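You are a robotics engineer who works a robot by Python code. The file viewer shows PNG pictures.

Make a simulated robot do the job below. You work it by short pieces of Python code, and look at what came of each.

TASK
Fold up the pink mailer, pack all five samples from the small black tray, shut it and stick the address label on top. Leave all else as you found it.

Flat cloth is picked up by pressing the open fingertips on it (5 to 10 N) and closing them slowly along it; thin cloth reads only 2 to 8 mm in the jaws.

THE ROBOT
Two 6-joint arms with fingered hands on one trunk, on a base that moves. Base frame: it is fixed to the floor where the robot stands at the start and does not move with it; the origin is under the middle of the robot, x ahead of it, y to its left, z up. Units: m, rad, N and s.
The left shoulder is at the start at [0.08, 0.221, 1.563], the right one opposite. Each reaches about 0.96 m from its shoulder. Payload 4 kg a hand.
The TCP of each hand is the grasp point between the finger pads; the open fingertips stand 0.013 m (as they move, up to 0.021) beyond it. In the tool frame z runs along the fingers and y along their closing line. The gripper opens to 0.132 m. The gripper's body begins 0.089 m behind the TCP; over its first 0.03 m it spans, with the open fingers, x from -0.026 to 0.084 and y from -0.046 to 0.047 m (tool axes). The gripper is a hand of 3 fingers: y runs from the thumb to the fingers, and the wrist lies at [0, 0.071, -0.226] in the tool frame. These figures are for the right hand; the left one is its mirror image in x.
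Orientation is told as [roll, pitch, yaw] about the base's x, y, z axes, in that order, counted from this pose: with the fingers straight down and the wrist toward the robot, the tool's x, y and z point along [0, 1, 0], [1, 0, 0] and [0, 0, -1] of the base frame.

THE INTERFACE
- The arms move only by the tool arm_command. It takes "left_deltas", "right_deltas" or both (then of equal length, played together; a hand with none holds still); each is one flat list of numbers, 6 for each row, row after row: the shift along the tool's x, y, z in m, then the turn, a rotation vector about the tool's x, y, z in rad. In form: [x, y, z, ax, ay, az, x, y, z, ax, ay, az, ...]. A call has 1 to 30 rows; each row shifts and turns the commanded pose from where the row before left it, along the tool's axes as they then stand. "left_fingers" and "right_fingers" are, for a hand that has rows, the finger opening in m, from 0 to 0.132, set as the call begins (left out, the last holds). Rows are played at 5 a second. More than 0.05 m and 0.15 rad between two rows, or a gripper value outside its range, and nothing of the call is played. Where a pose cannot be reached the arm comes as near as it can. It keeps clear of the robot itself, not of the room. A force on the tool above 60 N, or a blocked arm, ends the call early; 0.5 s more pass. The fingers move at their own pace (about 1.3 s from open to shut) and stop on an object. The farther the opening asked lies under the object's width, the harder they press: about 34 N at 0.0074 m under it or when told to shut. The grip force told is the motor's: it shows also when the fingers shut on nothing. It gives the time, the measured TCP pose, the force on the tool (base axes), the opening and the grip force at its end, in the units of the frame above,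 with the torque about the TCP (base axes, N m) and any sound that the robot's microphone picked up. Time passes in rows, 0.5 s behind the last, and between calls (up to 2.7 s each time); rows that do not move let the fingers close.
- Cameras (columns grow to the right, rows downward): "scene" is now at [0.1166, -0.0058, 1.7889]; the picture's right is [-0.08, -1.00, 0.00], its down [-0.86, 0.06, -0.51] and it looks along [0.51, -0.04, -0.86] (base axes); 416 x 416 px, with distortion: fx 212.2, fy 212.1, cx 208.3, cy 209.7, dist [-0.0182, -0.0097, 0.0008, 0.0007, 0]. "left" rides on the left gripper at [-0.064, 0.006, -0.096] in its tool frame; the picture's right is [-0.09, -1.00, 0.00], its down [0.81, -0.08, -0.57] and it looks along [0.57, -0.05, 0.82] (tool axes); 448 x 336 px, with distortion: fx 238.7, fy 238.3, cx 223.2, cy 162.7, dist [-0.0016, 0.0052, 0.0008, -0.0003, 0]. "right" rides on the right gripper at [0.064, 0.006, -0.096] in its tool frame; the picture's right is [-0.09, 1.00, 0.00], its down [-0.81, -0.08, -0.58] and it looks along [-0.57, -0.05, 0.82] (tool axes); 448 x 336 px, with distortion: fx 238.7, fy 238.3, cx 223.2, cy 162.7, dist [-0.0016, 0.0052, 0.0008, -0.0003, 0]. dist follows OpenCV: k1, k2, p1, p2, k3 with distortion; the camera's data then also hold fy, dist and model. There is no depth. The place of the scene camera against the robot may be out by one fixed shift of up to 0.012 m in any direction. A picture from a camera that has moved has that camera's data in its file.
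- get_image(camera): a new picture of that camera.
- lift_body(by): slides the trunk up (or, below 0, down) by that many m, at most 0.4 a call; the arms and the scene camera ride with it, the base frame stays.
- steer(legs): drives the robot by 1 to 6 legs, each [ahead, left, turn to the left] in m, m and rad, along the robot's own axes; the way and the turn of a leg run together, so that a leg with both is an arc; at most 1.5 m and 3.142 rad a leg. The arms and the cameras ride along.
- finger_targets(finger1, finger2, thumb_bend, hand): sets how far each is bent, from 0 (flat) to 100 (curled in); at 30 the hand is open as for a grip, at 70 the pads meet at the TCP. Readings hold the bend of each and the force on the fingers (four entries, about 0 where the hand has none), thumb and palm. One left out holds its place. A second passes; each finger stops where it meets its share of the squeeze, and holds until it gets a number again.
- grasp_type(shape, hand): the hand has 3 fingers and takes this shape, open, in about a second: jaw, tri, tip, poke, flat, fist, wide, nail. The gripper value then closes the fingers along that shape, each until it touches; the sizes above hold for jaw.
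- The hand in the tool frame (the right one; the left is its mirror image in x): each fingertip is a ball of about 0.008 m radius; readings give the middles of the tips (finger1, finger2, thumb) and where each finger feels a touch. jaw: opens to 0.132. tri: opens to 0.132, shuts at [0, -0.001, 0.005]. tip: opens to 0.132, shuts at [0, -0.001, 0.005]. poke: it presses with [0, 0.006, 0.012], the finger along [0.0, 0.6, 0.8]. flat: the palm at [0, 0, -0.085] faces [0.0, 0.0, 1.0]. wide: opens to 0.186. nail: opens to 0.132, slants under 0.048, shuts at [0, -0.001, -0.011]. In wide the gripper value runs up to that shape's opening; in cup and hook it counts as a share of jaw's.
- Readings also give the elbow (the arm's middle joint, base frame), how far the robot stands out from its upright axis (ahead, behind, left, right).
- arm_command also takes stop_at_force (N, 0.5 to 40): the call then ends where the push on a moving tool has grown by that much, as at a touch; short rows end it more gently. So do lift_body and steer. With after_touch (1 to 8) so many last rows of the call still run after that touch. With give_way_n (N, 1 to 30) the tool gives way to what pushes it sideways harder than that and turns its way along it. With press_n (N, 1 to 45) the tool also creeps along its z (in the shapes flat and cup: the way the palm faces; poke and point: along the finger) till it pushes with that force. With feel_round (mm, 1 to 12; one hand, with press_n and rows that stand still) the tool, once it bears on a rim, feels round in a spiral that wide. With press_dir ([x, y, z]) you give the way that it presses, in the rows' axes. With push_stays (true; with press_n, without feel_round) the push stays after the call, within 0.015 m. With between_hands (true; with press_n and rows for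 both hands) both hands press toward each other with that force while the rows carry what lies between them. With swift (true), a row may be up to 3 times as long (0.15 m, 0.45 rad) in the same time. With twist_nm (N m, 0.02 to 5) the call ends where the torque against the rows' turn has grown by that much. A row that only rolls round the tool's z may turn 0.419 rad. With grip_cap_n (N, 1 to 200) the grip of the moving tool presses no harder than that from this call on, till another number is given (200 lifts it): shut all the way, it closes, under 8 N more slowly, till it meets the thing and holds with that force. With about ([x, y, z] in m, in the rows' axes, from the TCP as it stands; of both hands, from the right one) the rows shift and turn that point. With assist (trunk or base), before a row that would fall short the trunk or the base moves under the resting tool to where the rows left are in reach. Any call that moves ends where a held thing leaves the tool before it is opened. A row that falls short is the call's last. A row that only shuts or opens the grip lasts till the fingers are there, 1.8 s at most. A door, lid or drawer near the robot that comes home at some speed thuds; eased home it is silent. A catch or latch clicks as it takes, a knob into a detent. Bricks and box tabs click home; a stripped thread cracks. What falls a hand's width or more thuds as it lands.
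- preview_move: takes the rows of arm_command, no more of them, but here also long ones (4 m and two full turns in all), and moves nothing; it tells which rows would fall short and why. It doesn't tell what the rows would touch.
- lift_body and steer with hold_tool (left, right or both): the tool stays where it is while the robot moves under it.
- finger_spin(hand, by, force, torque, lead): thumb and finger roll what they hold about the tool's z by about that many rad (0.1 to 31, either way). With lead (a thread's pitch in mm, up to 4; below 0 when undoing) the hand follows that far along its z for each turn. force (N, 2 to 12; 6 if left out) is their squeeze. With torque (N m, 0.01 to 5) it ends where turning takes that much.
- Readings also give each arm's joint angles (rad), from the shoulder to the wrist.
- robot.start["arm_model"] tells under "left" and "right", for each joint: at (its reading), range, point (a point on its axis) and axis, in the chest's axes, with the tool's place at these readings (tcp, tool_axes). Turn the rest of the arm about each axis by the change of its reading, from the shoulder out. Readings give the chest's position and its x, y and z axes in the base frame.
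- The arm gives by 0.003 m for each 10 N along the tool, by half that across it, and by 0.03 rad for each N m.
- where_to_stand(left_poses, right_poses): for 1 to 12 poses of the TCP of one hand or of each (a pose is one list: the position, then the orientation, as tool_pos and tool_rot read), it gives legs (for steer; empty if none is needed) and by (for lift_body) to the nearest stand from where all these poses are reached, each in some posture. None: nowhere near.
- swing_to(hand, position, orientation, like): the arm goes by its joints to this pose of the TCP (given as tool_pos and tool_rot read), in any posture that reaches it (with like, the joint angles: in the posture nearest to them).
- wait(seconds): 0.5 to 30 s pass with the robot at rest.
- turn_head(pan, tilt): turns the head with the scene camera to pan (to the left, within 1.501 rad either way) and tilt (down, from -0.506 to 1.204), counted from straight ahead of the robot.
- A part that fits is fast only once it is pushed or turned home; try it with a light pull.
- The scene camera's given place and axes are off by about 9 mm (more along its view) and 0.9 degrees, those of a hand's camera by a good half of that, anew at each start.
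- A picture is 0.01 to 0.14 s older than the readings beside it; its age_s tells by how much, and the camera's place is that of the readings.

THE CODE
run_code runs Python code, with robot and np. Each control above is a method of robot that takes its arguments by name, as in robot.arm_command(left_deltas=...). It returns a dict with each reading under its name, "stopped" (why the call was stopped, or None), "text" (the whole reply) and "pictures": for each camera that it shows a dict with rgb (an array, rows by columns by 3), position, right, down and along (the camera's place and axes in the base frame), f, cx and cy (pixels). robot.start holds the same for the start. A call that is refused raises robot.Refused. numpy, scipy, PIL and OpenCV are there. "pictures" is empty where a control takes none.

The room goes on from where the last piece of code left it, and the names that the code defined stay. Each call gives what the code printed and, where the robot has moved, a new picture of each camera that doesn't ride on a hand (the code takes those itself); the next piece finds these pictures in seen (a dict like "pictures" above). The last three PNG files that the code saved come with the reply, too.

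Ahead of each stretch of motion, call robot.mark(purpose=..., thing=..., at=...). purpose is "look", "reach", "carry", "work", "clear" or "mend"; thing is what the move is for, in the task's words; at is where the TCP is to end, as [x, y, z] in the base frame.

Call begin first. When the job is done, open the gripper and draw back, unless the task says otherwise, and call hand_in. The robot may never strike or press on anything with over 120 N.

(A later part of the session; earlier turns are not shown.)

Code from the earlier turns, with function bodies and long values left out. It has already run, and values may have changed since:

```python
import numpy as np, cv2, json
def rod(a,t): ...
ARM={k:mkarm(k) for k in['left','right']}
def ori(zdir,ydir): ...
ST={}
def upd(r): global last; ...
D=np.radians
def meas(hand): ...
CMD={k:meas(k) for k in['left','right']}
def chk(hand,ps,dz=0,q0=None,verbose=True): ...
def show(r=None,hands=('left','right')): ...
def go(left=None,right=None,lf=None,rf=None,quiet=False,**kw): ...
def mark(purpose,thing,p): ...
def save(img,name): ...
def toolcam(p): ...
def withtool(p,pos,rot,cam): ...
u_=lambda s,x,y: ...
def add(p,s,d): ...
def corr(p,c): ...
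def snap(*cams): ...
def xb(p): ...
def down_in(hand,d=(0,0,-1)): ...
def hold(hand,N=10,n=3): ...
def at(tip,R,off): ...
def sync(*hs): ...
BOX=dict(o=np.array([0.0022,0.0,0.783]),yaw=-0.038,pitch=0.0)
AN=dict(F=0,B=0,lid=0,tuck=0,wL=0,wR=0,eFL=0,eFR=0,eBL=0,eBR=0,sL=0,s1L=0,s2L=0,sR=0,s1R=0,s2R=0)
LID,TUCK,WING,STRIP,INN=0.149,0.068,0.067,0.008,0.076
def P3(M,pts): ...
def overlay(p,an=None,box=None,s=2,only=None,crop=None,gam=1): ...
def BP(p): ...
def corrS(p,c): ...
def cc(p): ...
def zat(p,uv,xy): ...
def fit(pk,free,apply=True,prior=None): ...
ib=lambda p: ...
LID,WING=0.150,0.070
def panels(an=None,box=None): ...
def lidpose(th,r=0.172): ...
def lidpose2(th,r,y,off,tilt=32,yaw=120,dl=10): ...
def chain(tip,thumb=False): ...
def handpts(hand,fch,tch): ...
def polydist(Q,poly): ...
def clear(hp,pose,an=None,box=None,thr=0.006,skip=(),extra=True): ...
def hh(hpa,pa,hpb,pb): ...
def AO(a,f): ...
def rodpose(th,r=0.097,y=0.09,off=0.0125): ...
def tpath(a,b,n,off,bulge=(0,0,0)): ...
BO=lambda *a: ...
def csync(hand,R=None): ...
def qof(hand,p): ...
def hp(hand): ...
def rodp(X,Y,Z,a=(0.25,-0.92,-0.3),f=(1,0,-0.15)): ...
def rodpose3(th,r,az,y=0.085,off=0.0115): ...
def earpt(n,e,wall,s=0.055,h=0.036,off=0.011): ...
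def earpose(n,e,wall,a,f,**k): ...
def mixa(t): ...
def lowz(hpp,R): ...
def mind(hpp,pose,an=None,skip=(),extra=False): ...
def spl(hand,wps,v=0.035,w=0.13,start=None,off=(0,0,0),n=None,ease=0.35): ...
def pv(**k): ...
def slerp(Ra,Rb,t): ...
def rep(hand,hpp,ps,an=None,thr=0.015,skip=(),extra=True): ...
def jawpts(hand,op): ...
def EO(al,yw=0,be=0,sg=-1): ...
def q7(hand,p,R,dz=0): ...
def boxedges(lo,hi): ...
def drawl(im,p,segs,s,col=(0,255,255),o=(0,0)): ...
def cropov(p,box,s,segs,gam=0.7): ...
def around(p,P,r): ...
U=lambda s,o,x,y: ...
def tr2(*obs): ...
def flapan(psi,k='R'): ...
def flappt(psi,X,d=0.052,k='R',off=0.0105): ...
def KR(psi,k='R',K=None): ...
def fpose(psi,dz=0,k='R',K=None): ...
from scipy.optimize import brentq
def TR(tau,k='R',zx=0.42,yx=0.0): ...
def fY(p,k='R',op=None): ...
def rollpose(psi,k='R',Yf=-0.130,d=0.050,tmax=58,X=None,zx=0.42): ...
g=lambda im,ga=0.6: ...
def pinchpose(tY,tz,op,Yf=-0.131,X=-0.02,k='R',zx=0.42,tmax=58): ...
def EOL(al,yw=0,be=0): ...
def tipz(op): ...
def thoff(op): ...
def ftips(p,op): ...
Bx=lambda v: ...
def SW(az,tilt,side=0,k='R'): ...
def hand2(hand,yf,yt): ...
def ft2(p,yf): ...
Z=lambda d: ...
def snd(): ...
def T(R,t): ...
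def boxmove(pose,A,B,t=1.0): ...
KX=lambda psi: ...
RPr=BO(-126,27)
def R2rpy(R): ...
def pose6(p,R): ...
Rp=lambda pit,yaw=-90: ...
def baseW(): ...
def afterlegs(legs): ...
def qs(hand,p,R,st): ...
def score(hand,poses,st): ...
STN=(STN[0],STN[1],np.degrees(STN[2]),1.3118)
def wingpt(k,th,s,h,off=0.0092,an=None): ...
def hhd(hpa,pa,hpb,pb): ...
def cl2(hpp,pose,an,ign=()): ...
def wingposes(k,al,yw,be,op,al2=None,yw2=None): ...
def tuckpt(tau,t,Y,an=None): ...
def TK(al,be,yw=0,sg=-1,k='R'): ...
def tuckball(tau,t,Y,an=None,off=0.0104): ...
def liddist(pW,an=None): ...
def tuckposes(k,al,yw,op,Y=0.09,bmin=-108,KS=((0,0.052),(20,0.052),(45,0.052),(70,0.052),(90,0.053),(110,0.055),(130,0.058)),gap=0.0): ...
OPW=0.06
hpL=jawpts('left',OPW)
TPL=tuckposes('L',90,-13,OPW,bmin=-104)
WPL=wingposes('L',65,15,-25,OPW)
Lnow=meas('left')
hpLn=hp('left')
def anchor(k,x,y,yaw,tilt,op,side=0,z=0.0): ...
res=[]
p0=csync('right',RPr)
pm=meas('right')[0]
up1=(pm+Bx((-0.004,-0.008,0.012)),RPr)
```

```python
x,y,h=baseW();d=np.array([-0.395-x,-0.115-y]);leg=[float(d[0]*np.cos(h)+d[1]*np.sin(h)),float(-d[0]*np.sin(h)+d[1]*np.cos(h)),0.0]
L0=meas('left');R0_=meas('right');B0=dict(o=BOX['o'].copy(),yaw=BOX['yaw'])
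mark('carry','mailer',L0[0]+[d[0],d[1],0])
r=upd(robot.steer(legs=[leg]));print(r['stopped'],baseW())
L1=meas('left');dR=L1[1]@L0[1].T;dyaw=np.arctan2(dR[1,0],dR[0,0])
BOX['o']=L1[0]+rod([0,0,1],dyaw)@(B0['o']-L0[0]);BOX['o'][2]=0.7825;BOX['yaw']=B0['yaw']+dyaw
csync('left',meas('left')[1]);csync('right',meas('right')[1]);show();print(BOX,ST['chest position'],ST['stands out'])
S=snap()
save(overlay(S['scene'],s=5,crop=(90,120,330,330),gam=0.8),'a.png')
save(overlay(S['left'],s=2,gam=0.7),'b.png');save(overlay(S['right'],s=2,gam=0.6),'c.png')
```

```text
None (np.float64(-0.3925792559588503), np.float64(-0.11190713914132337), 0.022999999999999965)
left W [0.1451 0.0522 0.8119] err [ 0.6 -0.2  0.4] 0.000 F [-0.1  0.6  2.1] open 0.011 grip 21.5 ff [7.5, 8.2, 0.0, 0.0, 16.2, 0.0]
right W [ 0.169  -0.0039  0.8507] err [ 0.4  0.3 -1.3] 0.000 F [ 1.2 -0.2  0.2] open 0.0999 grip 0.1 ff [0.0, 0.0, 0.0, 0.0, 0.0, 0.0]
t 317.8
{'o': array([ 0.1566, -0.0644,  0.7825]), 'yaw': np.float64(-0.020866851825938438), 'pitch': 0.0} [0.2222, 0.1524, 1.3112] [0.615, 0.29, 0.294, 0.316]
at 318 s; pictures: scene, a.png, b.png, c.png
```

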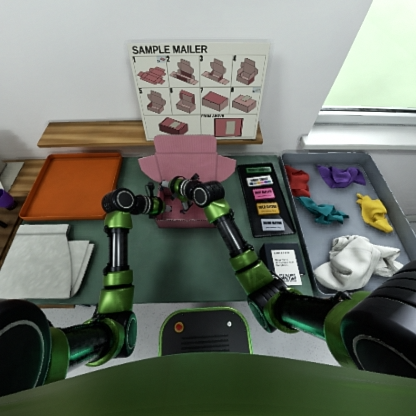

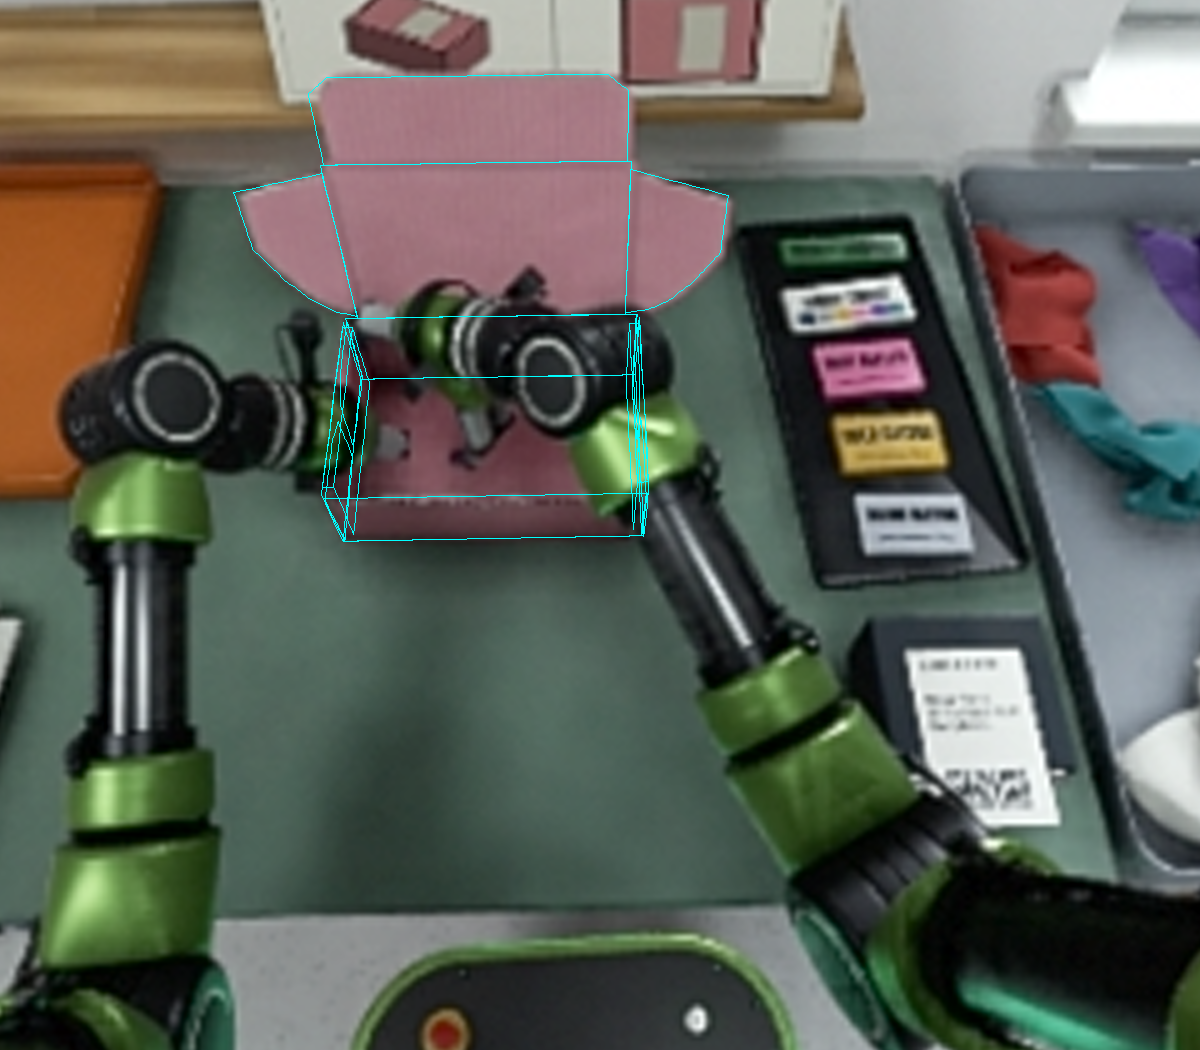

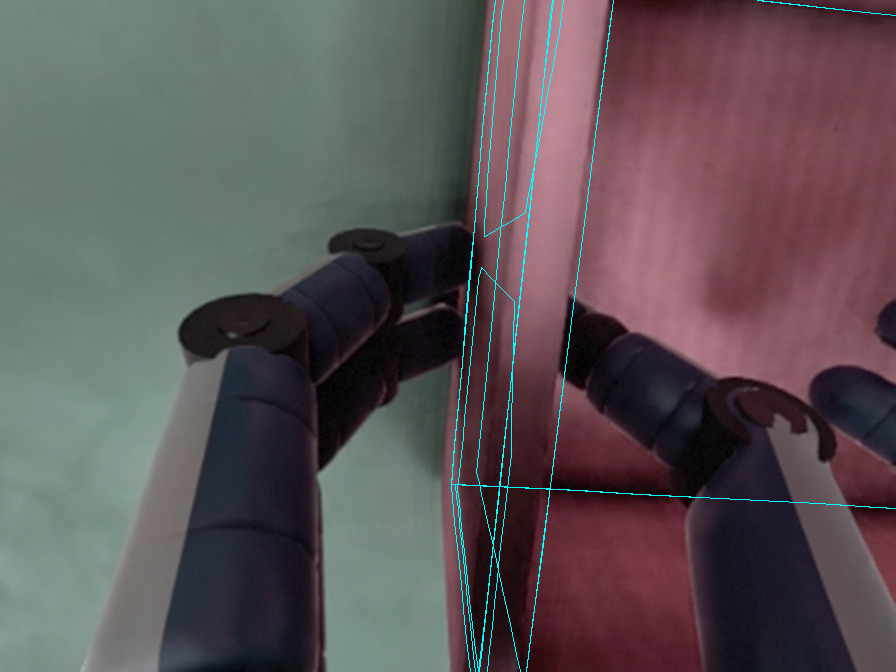

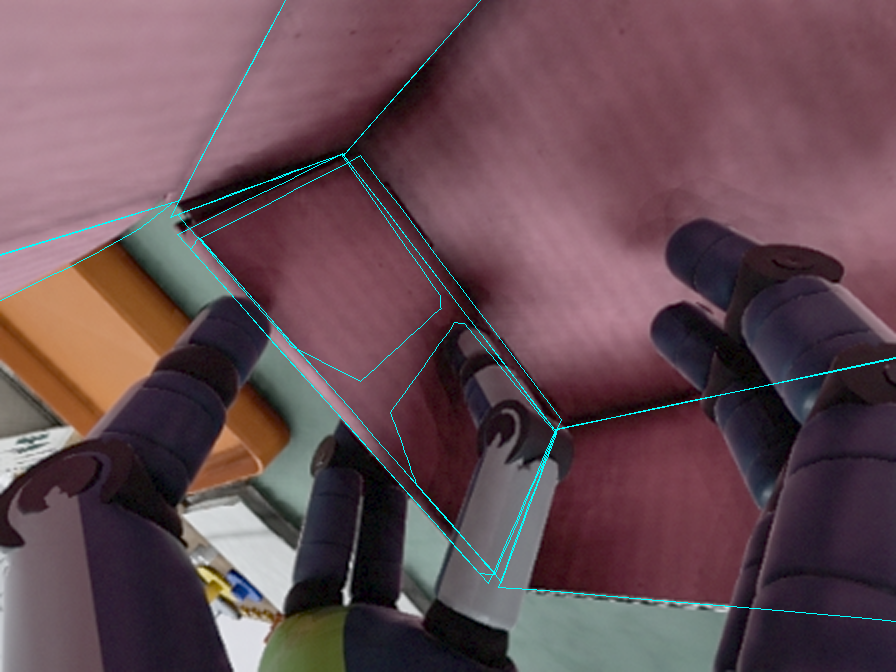

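```python
def stand():
    x,y,h=baseW();return (x,y,np.degrees(h),ST['chest position'][2])
STN=stand()
def KT(k,al,yw,be):
    m=1 if k=='R' else -1
    return rod([0,0,1],BOX['yaw']+m*D(yw))@rod([0,1,0],D(be))@ori(np.array([0,m*np.sin(D(al)),-np.cos(D(al))]),np.array([-1.,0,0]))
TPL=tuckposes('L',90,-17,OPW,bmin=-100,KS=((0,0.052),(20,0.052),(45,0.052),(70,0.052),(90,0.053),(110,0.055),(132,0.057)))
for p_,an,be,gp in TPL:
    q,m,sl=qs('left',*p_,STN);print(an,'be %.0f gap %.0f'%(be,gp*1000),cl2(hpL,p_,an,ign=[('tuck','thd'),('lid','f1d'),('lid','f2d')]),'m %.2f'%m,ib(p_[0]).round(3))
Rt0=KT('L',90,-12,-52)
pre_t=at(tuckball(0,0.052,0.128,off=0.015),Rt0,thoff(OPW))
print(ib(pre_t[0]),cl2(hpL,pre_t,{}))
Lc=CMD['left'];
w1=(Lc[0]+Bx((0,0,0.002)),Lc[1]);w2=(BP((-0.018,0.118,0.10)),TR(5,'L'));w3=(BP((0.02,0.15,0.195)),slerp(TR(5,'L'),Rt0,0.6));w4=(pre_t[0]+Bx((-0.012,0.018,0.003)),slerp(TR(5,'L'),Rt0,0.95))
psL=[w1,w1]+spl('left',[w2,w3,w4,pre_t],start=w1,v=0.03,w=0.13)
AR,hA=anchor('right',0.02,0.035,-128,24,0.004,z=0.002)
Rc=CMD['right']
psR=spl('right',[(BP((0.014,0.045,0.058)),Rc[1]),(AR[0]+[0,0,0.015],AR[1]),AR],n=10)
print(len(psL),len(psR),ib(AR[0]))
for i,p_ in enumerate(psL):
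    pr=psR[min(i,len(psR)-1)];opr=max(0.004,0.10-0.018*(i+1.6))
    print(i,ib(p_[0]).round(3),cl2(hpL,p_,{}),cl2(jawpts('right',opr),pr,{},ign=[('base','')]),hh(hpL,p_,jawpts('right',opr),pr))
chk('left',psL);chk('right',psR);print(pv(left=psL,right=psR))
```

```text
{'tuck': 0} be -60 gap -0 (0.4, 'tuck/thm') m 0.69 [0.094 0.09  0.244]
{'tuck': 20} be -75 gap -0 (1.3, 'tuck/thm') m 0.62 [0.084 0.092 0.242]
{'tuck': 45} be -92 gap 0 (2.6, 'wL/f1d') m 0.44 [0.073 0.096 0.235]
{'tuck': 70} be -100 gap 6 (6.0, 'tuck/thm') m 0.31 [0.06  0.097 0.221]
{'tuck': 90} be -100 gap 14 (8.5, 'tuck/thm') m 0.28 [0.051 0.097 0.204]
{'tuck': 110} be -100 gap 16 (10.4, 'tuck/thm') m 0.25 [0.047 0.097 0.185]
{'tuck': 132} be -100 gap 10 (11.2, 'wL/f1d') m 0.20 [0.05  0.097 0.163]
[0.0942 0.1285 0.2462] (8.3, 'wL/f1d')
21 10 [0.02   0.035  0.0187]
0 [-0.015  0.117  0.031] (18.1, 'base/thd') (10.1, 's2L/thd') thm-f2d 19
1 [-0.015  0.117  0.031] (18.1, 'base/thd') (21.0, 's2L/thd') thm-f2d 18
2 [-0.016  0.117  0.052] (20.6, 's2L/thd') (30.9, 's2L/thm') thd-f2d 25
3 [-0.017  0.117  0.074] (20.2, 's2L/thd') (32.4, 'lid/cam') thd-thd 30
4 [-0.018  0.118  0.095] (23.1, 's2L/thd') (29.8, 'lid/cam') thp-palm 33
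5 [-0.018  0.119  0.11 ] (30.4, 'sL/f2d') (27.2, 'lid/cam') thm-palm 33
6 [-0.016  0.121  0.123] (36.0, 'sL/f2d') (25.5, 'lid/cam') thm-palm 34
7 [-0.014  0.125  0.135] (42.9, 'sL/f2d') (24.9, 'lid/cam') thd-palm 41
8 [-0.01   0.13   0.146] (50.0, 's1L/f2d') (24.3, 'lid/cam') thd-palm 51
9 [-0.006  0.136  0.156] (57.0, 's1L/f2d') (23.8, 'lid/cam') thd-palm 63
10 [-0.     0.141  0.165] (63.8, 's1L/f2d') (23.8, 'lid/cam') thd-palm 76
11 [0.006 0.145 0.175] (70.3, 'wL/thd') (23.8, 'lid/cam') thd-palm 88
12 [0.013 0.149 0.184] (64.2, 'wL/thd') (23.8, 'lid/cam') thd-palm 101
13 [0.02  0.15  0.195] (57.6, 'wL/thd') (23.8, 'lid/cam') thd-palm 114
14 [0.028 0.15  0.207] (51.8, 'wL/thd') (23.8, 'lid/cam') f2d-palm 116
15 [0.039 0.15  0.22 ] (45.2, 'tuck/thd') (23.8, 'lid/cam') f2d-palm 117
16 [0.051 0.149 0.233] (38.1, 'tuck/thd') (23.8, 'lid/cam') f2d-palm 120
17 [0.063 0.149 0.242] (32.9, 'tuck/thd') (23.8, 'lid/cam') f2d-palm 123
18 [0.074 0.148 0.248] (29.9, 'wL/f1d') (23.8, 'lid/cam') f2d-palm 126
19 [0.084 0.145 0.249] (20.4, 'wL/f1d') (23.8, 'lid/cam') f2d-palm 127
20 [0.094 0.128 0.246] (8.3, 'wL/f1d') (23.8, 'lid/cam') f2d-palm 116
left n 21 min margin 0.27 at 7 max step 0.11 q end [ 0.3   0.38  0.    1.29  2.1  -1.23  2.27]
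right n 10 min margin 0.45 at 0 max step 0.03 q end [-0.41  0.13  0.    1.64  0.59 -0.79  2.49]
{'left': 'ok', 'right': 'ok'}
at 318 s; pictures: scene
```

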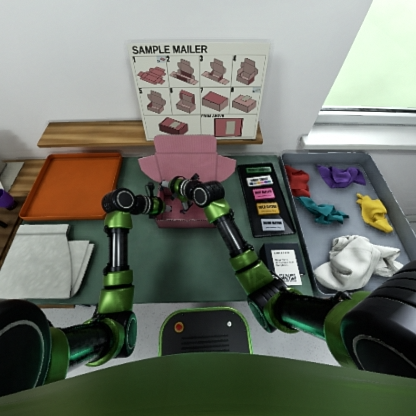

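```python
psL=[w1,w1]+spl('left',[w2,w3,w4,pre_t],start=w1,v=0.03,w=0.13,ease=0.55)
print(len(psL),pv(left=psL))
mark('reach','mailer tuck flap',pre_t[0])
r=go(left=psL,right=psR,lf=OPW,rf=0.004)
mark('work','mailer',AR[0])
r=hold('right',20,5)
print(ib(meas('right')[0]),[ib(meas('right')[0]+meas('right')[1]@np.array(t)).round(4) for t in ST['right_fingertips']])
print([ib(meas('left')[0]+meas('left')[1]@np.array(t)).round(4) for t in ST['left_fingertips']],ST['left_fingertips'])
S=snap()
save(overlay(S['scene'],s=5,crop=(90,100,300,270),gam=0.8),'a.png')
save(overlay(S['left'],s=2,gam=0.7),'b.png');save(overlay(S['right'],s=2,gam=0.6),'c.png')
```

```text
23 {'left': 'ok'}
left W [0.2529 0.0623 1.0302] err [-0.5  0.3  1.5] 0.006 F [ 0.3  0.1 -0.1] open 0.06 grip 0.1 ff [0.1, 0.1, 0.1, 0.0, 0.1, 0.1]
right W [ 0.1767 -0.0297  0.8013] err [-0.6  0.1  0.1] 0.004 F [ 0.3 -0.4 -0.5] open 0.0032 grip 0.0 ff [0.0, 0.0, 0.0, 0.1, 0.1, 0.1]
  > left joints allow a turn about the tool's z of: [1.047, -0.524]
  > right joints allow a turn about the tool's z of: [0.175, -2.094]
t 323.6
left W [0.2526 0.0624 1.0308] err [-0.8  0.3  2.1] 0.004 F [-0.3 -0.4  0.8] open 0.06 grip 0.0 ff [0.0, 0.0, 0.0, 0.1, 0.0, 0.0]
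right W [ 0.1781 -0.0299  0.7956] err [ 0.7 -0.1 -5.6] 0.006 F [-2.6 -2.2 20. ] open 0.0033 grip 0.1 ff [9.9, 10.2, 0.0, 0.0, 0.0, 0.0]
  > right joints allow a turn about the tool's z of: [0.175, -2.269]
t 325.2
[0.0208 0.0349 0.0131] [array([0.0277, 0.0243, 0.0078]), array([0.009 , 0.0385, 0.0088]), array([0.028 , 0.0446, 0.0152])]
[array([0.0814, 0.1212, 0.2112]), array([0.0622, 0.1166, 0.2265]), array([0.1172, 0.1305, 0.2785])] [[-0.0124, 0.0374, 0.0047], [0.0125, 0.0375, 0.0052], [-0.0001, -0.0384, 0.0034]]
at 325 s; pictures: scene, a.png, b.png, c.png
```

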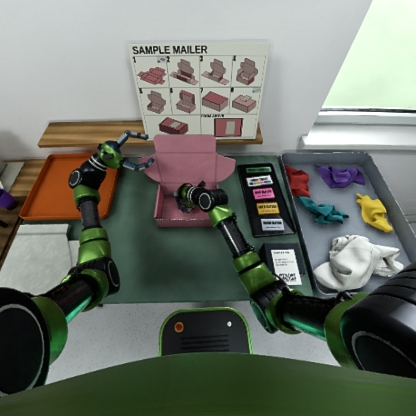

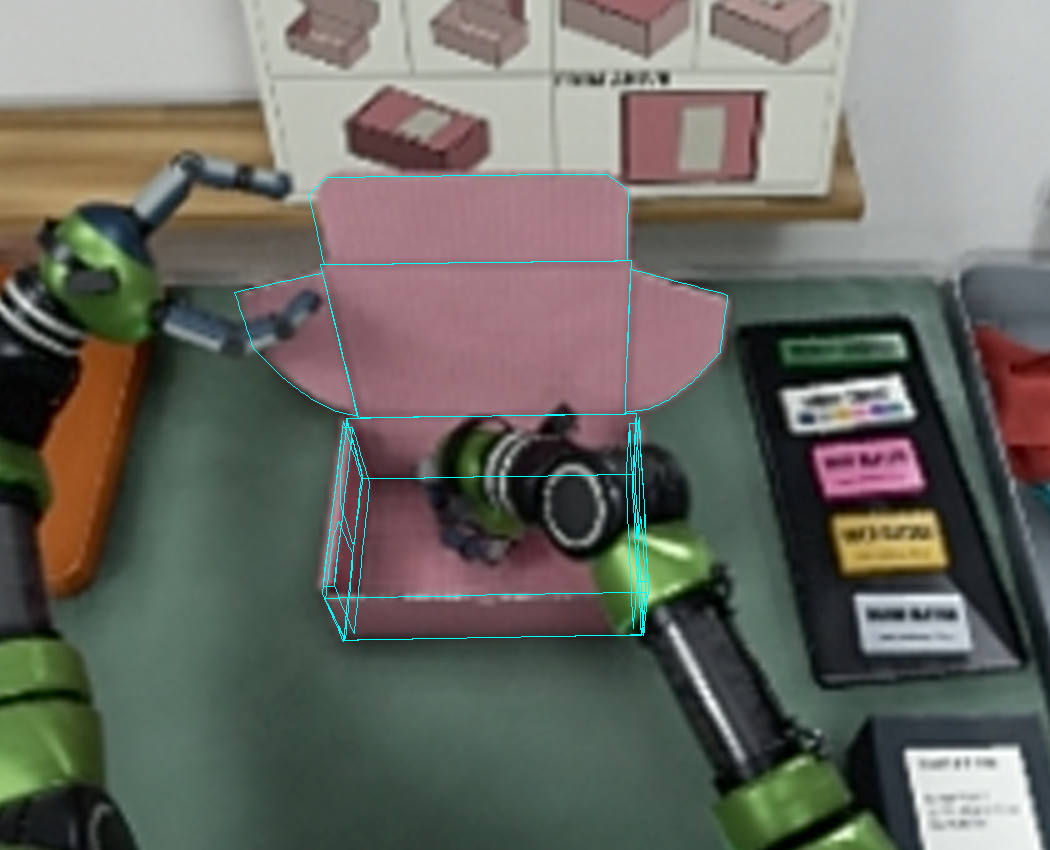

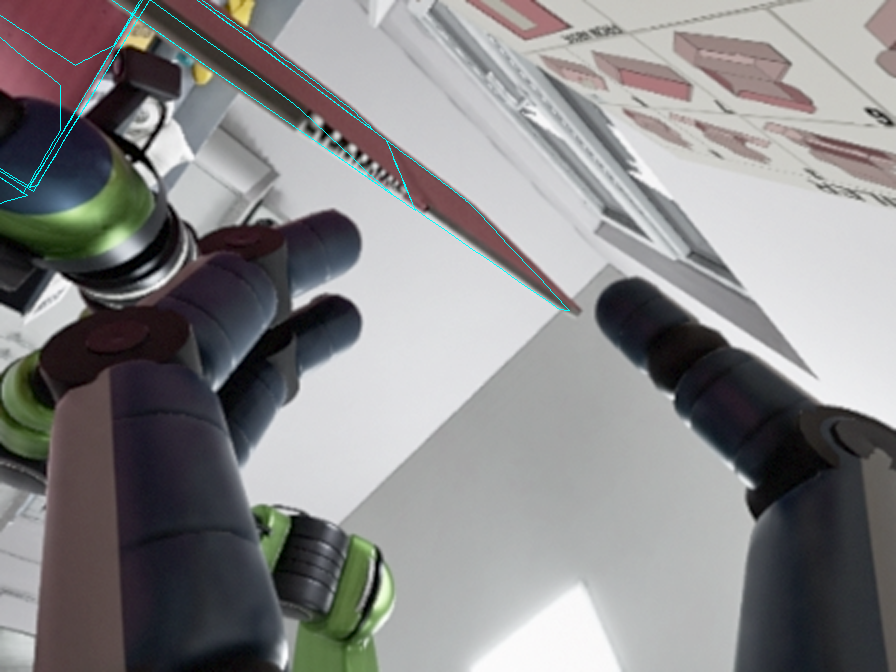

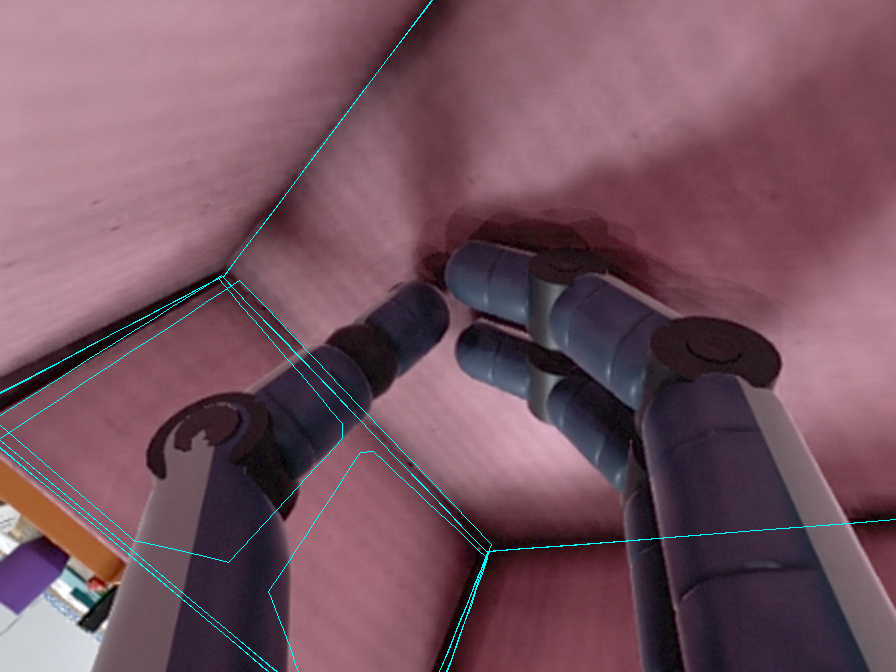

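```python
TPL=tuckposes('L',90,-15,OPW,Y=0.087,bmin=-101,KS=((0,0.052),(20,0.051),(45,0.051),(70,0.052),(90,0.053),(110,0.055),(132,0.056)))
ins=at(tuckball(0,0.052,0.091,off=0.016),KT('L',90,-13,-56),thoff(OPW))
ps=spl('left',[ins]+[t[0] for t in TPL[1:]],v=0.012,w=0.1,off=thoff(OPW),ease=0.3)
print(len(ps),pv(left=ps));chk('left',ps)
mark('work','mailer tuck flap',ps[-1][0])
r=go(left=ps)
S=snap()
save(overlay(S['scene'],an={'tuck':132},s=5,crop=(90,100,300,270),gam=0.8),'a.png')
save(overlay(S['left'],an={'tuck':132},s=2,gam=0.7),'b.png');save(overlay(S['right'],s=2,gam=0.6),'c.png')
```

```text
19 {'left': 'ok'}
left n 19 min margin 0.15 at 18 max step 0.09 q end [ 0.26  0.41  0.    0.95  2.23 -1.85  1.28]
left W [0.207  0.03   0.9512] err [-3.6  1.4  4.5] 0.009 F [-1.   0.2  7.1] open 0.0688 grip 0.1 ff [0.1, 0.1, 0.0, 0.0, 6.3, 0.0]
right W [ 0.1785 -0.0275  0.8001] err [0.4 2.4 4.5] 0.008 F [ 1.1  2.6 20.9] open 0.0036 grip 0.1 ff [8.8, 12.2, 0.0, 0.0, 0.0, 0.0]
  > left joints allow a turn about the tool's z of: [0.175, -1.571]
t 329.6
at 330 s; pictures: scene, a.png, b.png, c.png
```

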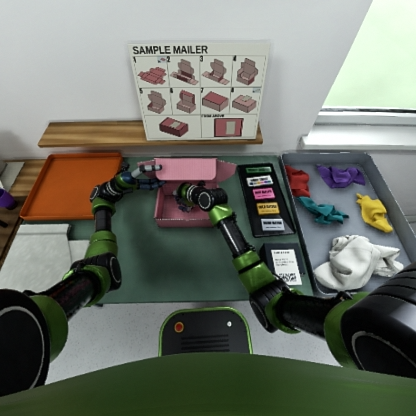

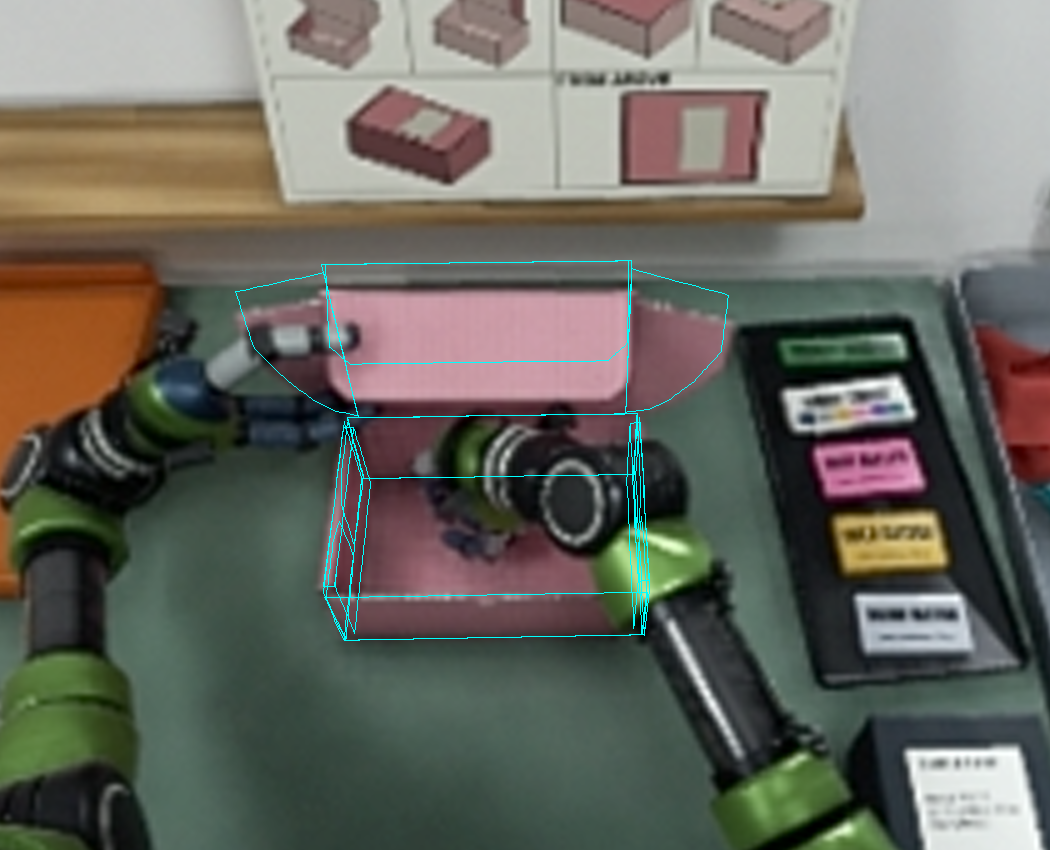

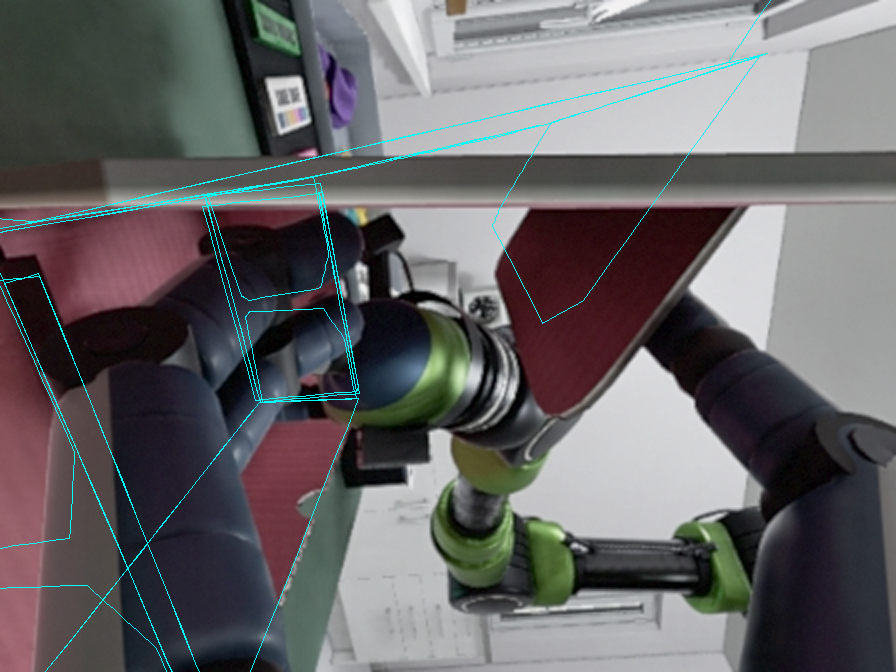

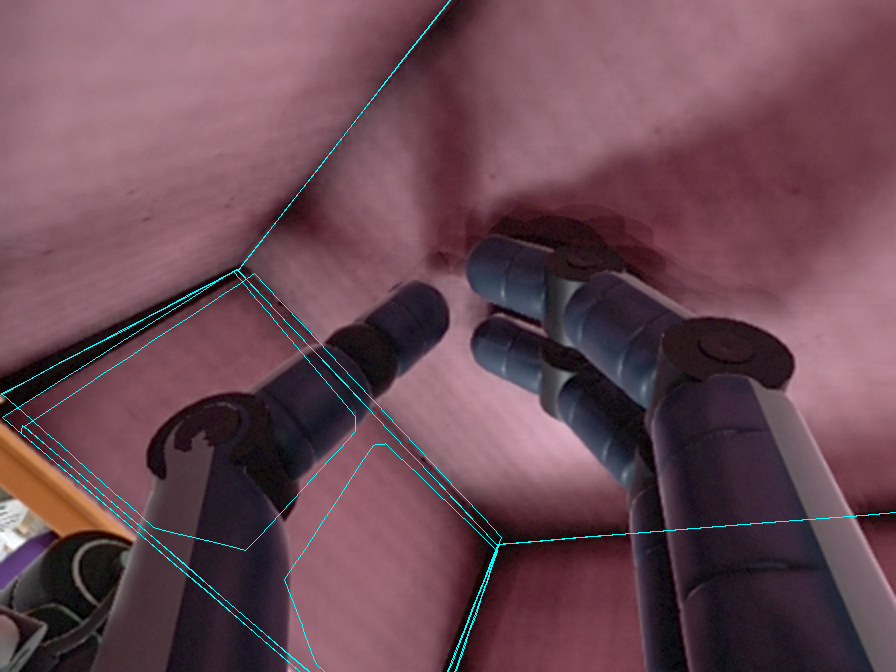

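```python
def tipsB(h):return [ib(meas(h)[0]+meas(h)[1]@np.array(t)).round(4) for t in ST[h+'_fingertips']]
print(tipsB('right'),ST['right_fingertips'],ST['right_bend']);print(tipsB('left'),ST['left_touch'],ST['chest position'])
AN.update(tuck=125,lid=9)
o5=(90,100)
fit([(S['scene'],5,'lid',(LID,0.1065),(326,291),o5),(S['scene'],5,'lid',(LID,-0.1065),(632,291),o5),(S['scene'],5,'tuck',(TUCK,0.0),(482,399),o5),
     (S['left'],2,'tuck',(TUCK,0.089),(560,416)),(S['left'],2,'tuck',(TUCK,-0.089),(497,272))],['lid','tuck'])
save(overlay(S['left'],s=2,gam=0.7),'b.png');save(overlay(S['scene'],s=5,crop=(90,100,300,270),gam=0.8),'a.png')
print(cl2(hp('left'),meas('left'),{},ign=[('tuck','th')]))
```

```text
[array([0.0262, 0.0235, 0.009 ]), array([0.0072, 0.0392, 0.0079]), array([0.0284, 0.0471, 0.0198])] [[0.0125, 0.0107, 0.0046], [-0.0121, 0.0105, 0.0058], [-0.0003, -0.0119, 0.0031]] [69.0, 69.0, 69.0]
[array([0.0684, 0.0957, 0.1344]), array([0.045 , 0.0888, 0.1295]), array([0.0404, 0.0897, 0.215 ])] [None, None, [-0.0039, -0.0411, 0.0065]] [0.2209, 0.153, 1.3121]
{'lid': 8.1, 'tuck': 118.7} res [-1.9  0.2  0.2 -0.6 -1.  -1.6 -0.8  0.6  2.  -0.9]
(1.9, 'lid/f1d')
at 330 s; pictures: b.png, a.png
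```

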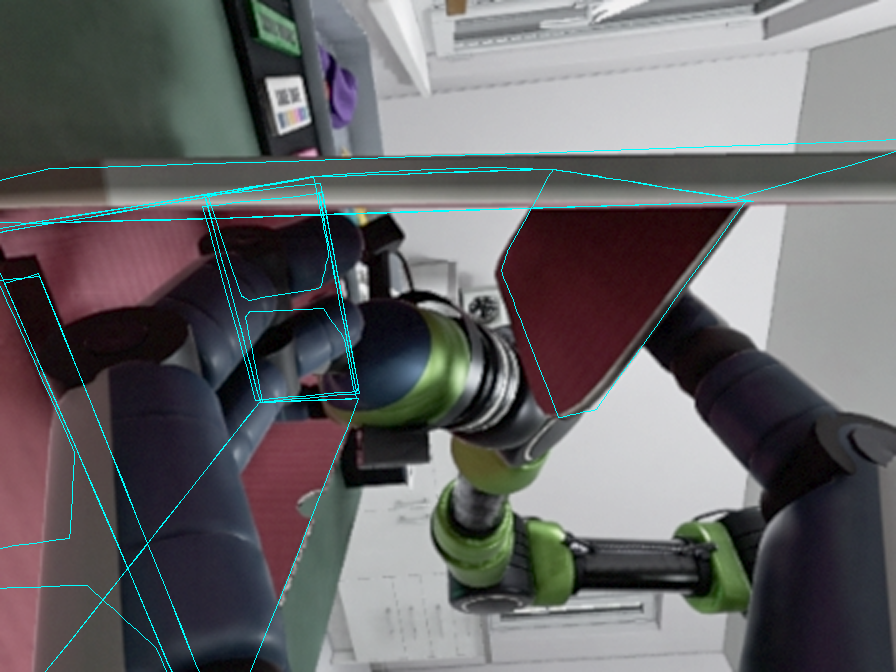

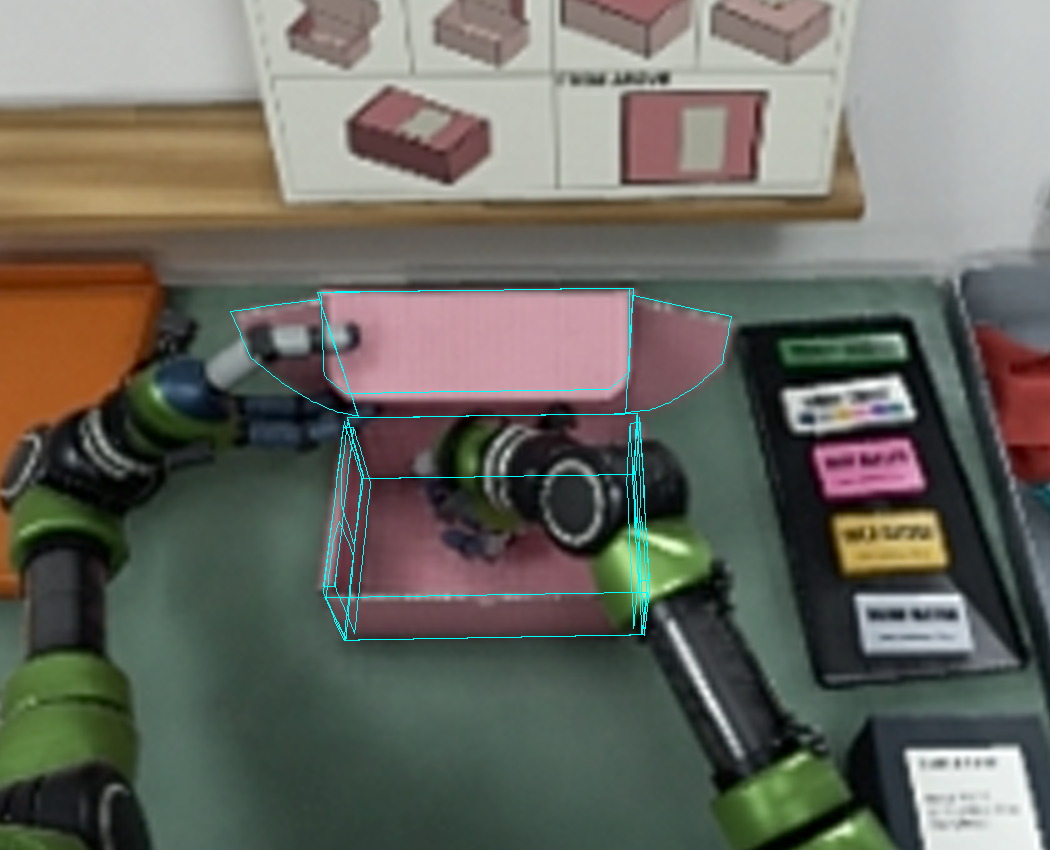

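```python
c0=CMD['left'];e1=(c0[0]+Bx((-0.001,0,-0.006)),c0[1])
ps=spl('left',[e1],n=2)+[e1]*16
AN2=dict(lid=1.0)
AN.update(AN2);WPL=wingposes('L',65,15,-25,OPW)
Rw=EOL(65,15,-25);tho=thoff(OPW)
pre_w=at(wingpt('L',-9,0.056,0.064,off=0.018),Rw,tho)
wps=[at(BP((0.036,0.092,0.238)),KT('L',90,-15,-98),tho),at(BP((0.056,0.108,0.272)),KT('L',88,-12,-80),tho),at(BP((0.108,0.15,0.245)),KT('L',78,0,-48),tho),at(BP((0.117,0.163,0.185)),slerp(KT('L',78,0,-48),Rw,0.8),tho),pre_w]
ps2=spl('left',wps,start=e1,v=0.025,w=0.13,off=tho,ease=0.5)
for i,p_ in enumerate(ps2):print(i,ib(p_[0]+p_[1]@tho).round(3),cl2(hpL,p_,{'tuck':70,'lid':4 if i<5 else 1}),hh(hpL,p_,hp('right'),meas('right')))
chk('left',ps2);print(len(ps2))
```

```text
0 [0.041 0.088 0.208] (8.6, 'lid/f1d') f2d-palm 48
1 [0.038 0.089 0.223] (5.3, 'tuck/thm') f2d-palm 50
2 [0.036 0.092 0.237] (-5.0, 'tuck/thd') f2d-palm 55
3 [0.039 0.096 0.252] (-2.0, 'tuck/thd') f2d-palm 61
4 [0.047 0.101 0.266] (13.9, 'tuck/thd') f2d-palm 72
5 [0.056 0.108 0.272] (18.7, 'tuck/thd') f2d-palm 81
6 [0.067 0.117 0.27 ] (23.8, 'tuck/thd') f2d-palm 90
7 [0.081 0.127 0.266] (22.5, 'wL/f1d') f2d-palm 100
8 [0.094 0.138 0.258] (19.7, 'wL/f1d') f2d-palm 111
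9 [0.105 0.147 0.25 ] (19.3, 'wL/f1d') f2d-palm 119
10 [0.11  0.153 0.239] (22.1, 'wL/f1d') f2d-palm 125
11 [0.114 0.158 0.221] (15.9, 'wL/thd') f2d-palm 129
12 [0.116 0.162 0.2  ] (8.4, 'wL/thd') f1d-thp 132
13 [0.117 0.163 0.182] (9.7, 'wL/thd') f1d-thp 128
14 [0.116 0.162 0.165] (9.9, 'wL/thd') f1d-thp 123
15 [0.115 0.161 0.151] (9.5, 'wL/thd') f2d-thp 117
16 [0.113 0.159 0.139] (8.8, 'wL/thd') f2d-thp 112
left n 17 min margin 0.18 at 0 max step 0.13 q end [ 0.38  0.54  0.    1.    1.55 -1.45  2.51]
17
at 330 s; pictures: none, as the robot has not moved
```

```python
ps=spl('left',[e1],n=2)+[e1]*11+ps2
print(pv(left=ps))
mark('work','mailer tuck flap and left wing',pre_w[0])
r=go(left=ps)
S=snap();AN.update(tuck=70)
save(overlay(S['scene'],s=5,crop=(90,100,300,270),gam=0.8),'a.png')
save(overlay(S['left'],s=2,gam=0.7),'b.png');print(tipsB('left'),tipsB('right'))
```

```text
{'left': 'ok'}
left W [0.241  0.1069 0.9094] err [0.6 0.2 1.6] 0.006 F [ 0.4 -0.1  0.5] open 0.0596 grip 0.1 ff [0.0, 0.0, 0.0, 0.0, 0.1, 0.0]
right W [ 0.1781 -0.0281  0.8002] err [0.1 1.8 4.6] 0.004 F [-0.7  0.2 20.2] open 0.0039 grip 0.1 ff [11.2, 9.6, 0.0, 0.0, 0.0, 0.0]
  > left joints allow a turn about the tool's z of: [0.873, -0.349]
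t 337.7
[array([0.0538, 0.1812, 0.099 ]), array([0.0417, 0.1731, 0.1192]), array([0.1153, 0.1609, 0.1423])] [array([0.0258, 0.0228, 0.0091]), array([0.0069, 0.0386, 0.008 ]), array([0.0281, 0.0464, 0.0198])]
at 338 s; pictures: scene, a.png, b.png
```

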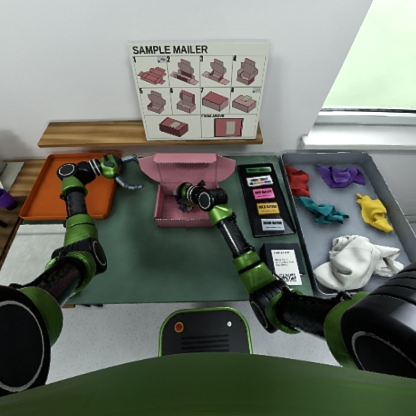

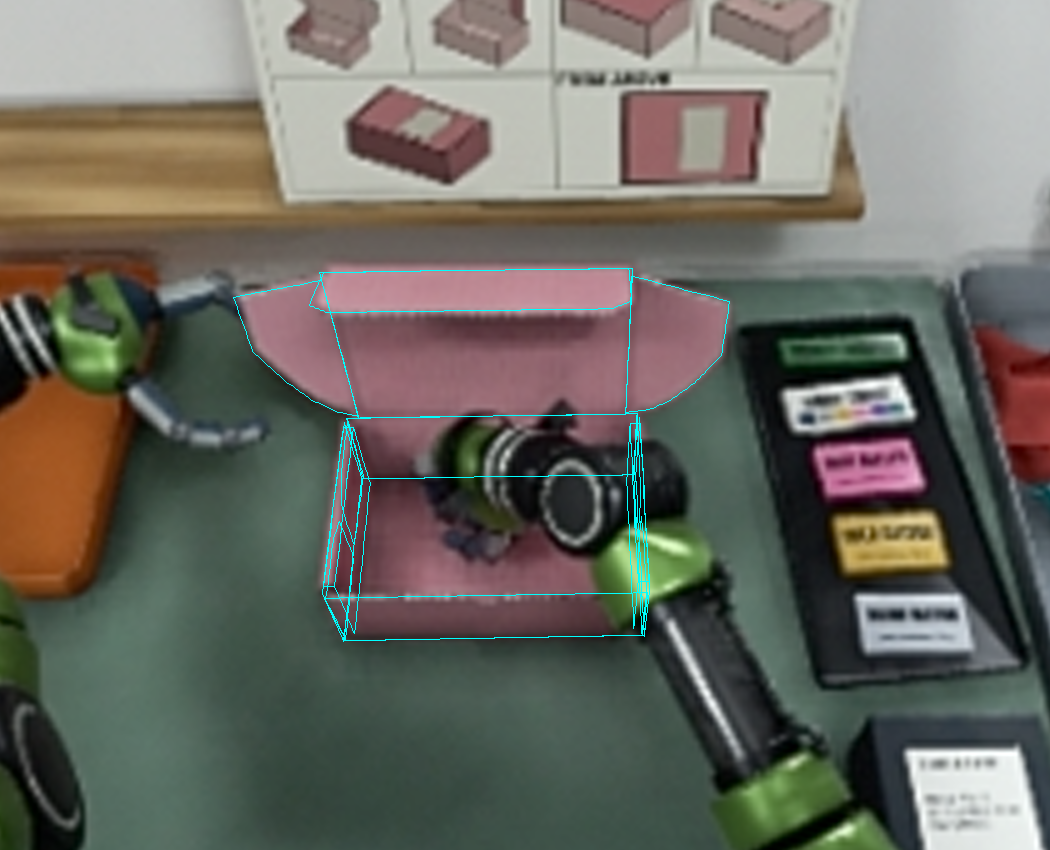

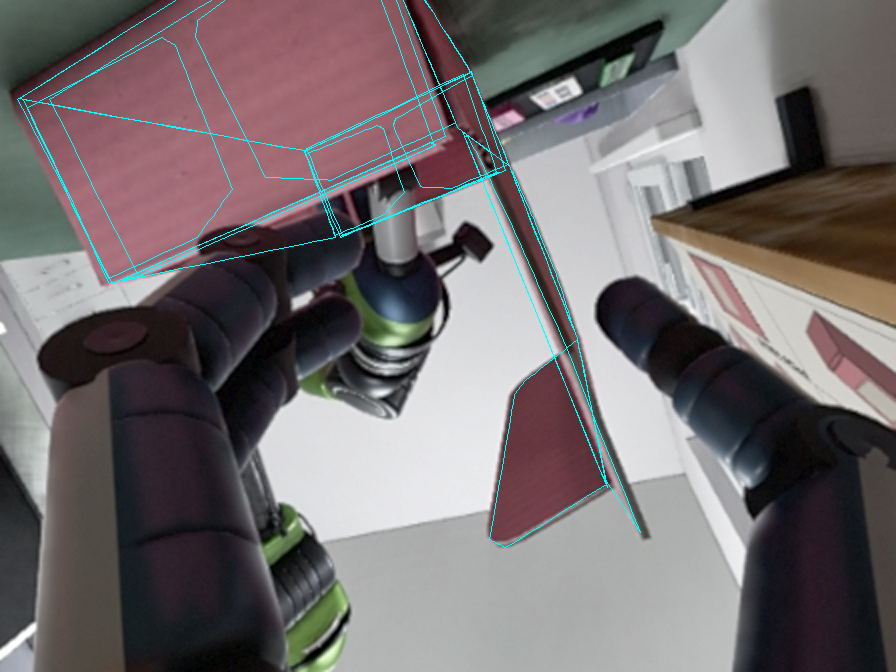

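```python
AN.update(lid=0,tuck=71)
WK=[(-9,0.055,0.064,0),(20,0.053,0.062,7),(50,0.05,0.061,10),(90,0.048,0.061,0),(112,0.051,0.061,-4),(132,0.055,0.062,-7)]
WPL=wingposes('L',65,15,-25,OPW)
for p_,an in WPL:print(an,ib(p_[0]+p_[1]@tho).round(3),cl2(hpL,p_,an,ign=[('wL','thd')]),cl2(hpL,p_,an,ign=[('wL','th')]),hh(hpL,p_,hp('right'),meas('right')),cl2(hp('right'),meas('right'),an,ign=[('base','')]))
ps=spl('left',[w[0] for w in WPL],v=0.011,off=tho,ease=0.3)
print(len(ps),pv(left=ps));chk('left',ps)
mark('work','mailer left wing',ps[-1][0])
r=go(left=ps,stop_at_force=None) if False else go(left=ps)
S=snap();AN.update(WPL[-1][1])
save(overlay(S['scene'],s=5,crop=(90,100,300,270),gam=0.8),'a.png')
save(overlay(S['left'],s=2,gam=0.7),'b.png');print(tipsB('left'),tipsB('right'))
```

```text
{'lid': 0, 'wL': -9} [0.105 0.159 0.139] (4.6, 'wL/thm') (46.4, 'lid/thd') f2d-thp 112 (22.6, 'lid/cam')
{'lid': 7, 'wL': 20} [0.071 0.16  0.138] (13.6, 'wL/thm') (45.0, 'lid/thd') thd-thp 115 (18.2, 'lid/cam')
{'lid': 10, 'wL': 50} [0.044 0.147 0.134] (18.1, 'wL/thm') (42.2, 'sL/f1d') thd-thp 97 (16.1, 'lid/cam')
{'lid': 0, 'wL': 90} [0.039 0.117 0.141] (15.5, 'wL/thm') (19.6, 'sL/f1d') thd-palm 74 (22.6, 'lid/cam')
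{'lid': -4, 'wL': 112} [0.04  0.097 0.144] (11.6, 'wL/thm') (14.0, 's1L/f1d') thd-palm 57 (24.9, 'lid/cam')
{'lid': -7, 'wL': 132} [0.047 0.077 0.147] (6.9, 'wL/thm') (18.0, 's1L/f1d') thd-palm 44 (26.5, 'lid/cam')
16 {'left': 'ok'}
left n 16 min margin 0.31 at 15 max step 0.05 q end [ 0.28  0.25  0.    1.46  1.52 -1.36  2.69]
left W [0.1717 0.0264 0.9164] err [-0.9 -0.3  1.1] 0.006 F [0.5 1.1 0.1] open 0.0598 grip 0.0 ff [0.1, 0.1, 0.1, 0.0, 1.8, 0.0]
right W [ 0.1796 -0.0283  0.7997] err [1.5 1.6 4.1] 0.004 F [-0.7  0.5 20.5] open 0.0034 grip 0.1 ff [10.1, 10.0, 0.0, 0.0, 0.0, 0.0]
  > left joints allow a turn about the tool's z of: [1.047, -0.175]
t 341.4
[array([-0.0139,  0.0991,  0.106 ]), array([-0.0259,  0.0911,  0.1262]), array([0.0476, 0.079 , 0.1493])] [array([0.0272, 0.0226, 0.0086]), array([0.0083, 0.0384, 0.0076]), array([0.0295, 0.0462, 0.0193])]
at 341 s; pictures: scene, a.png, b.png
```

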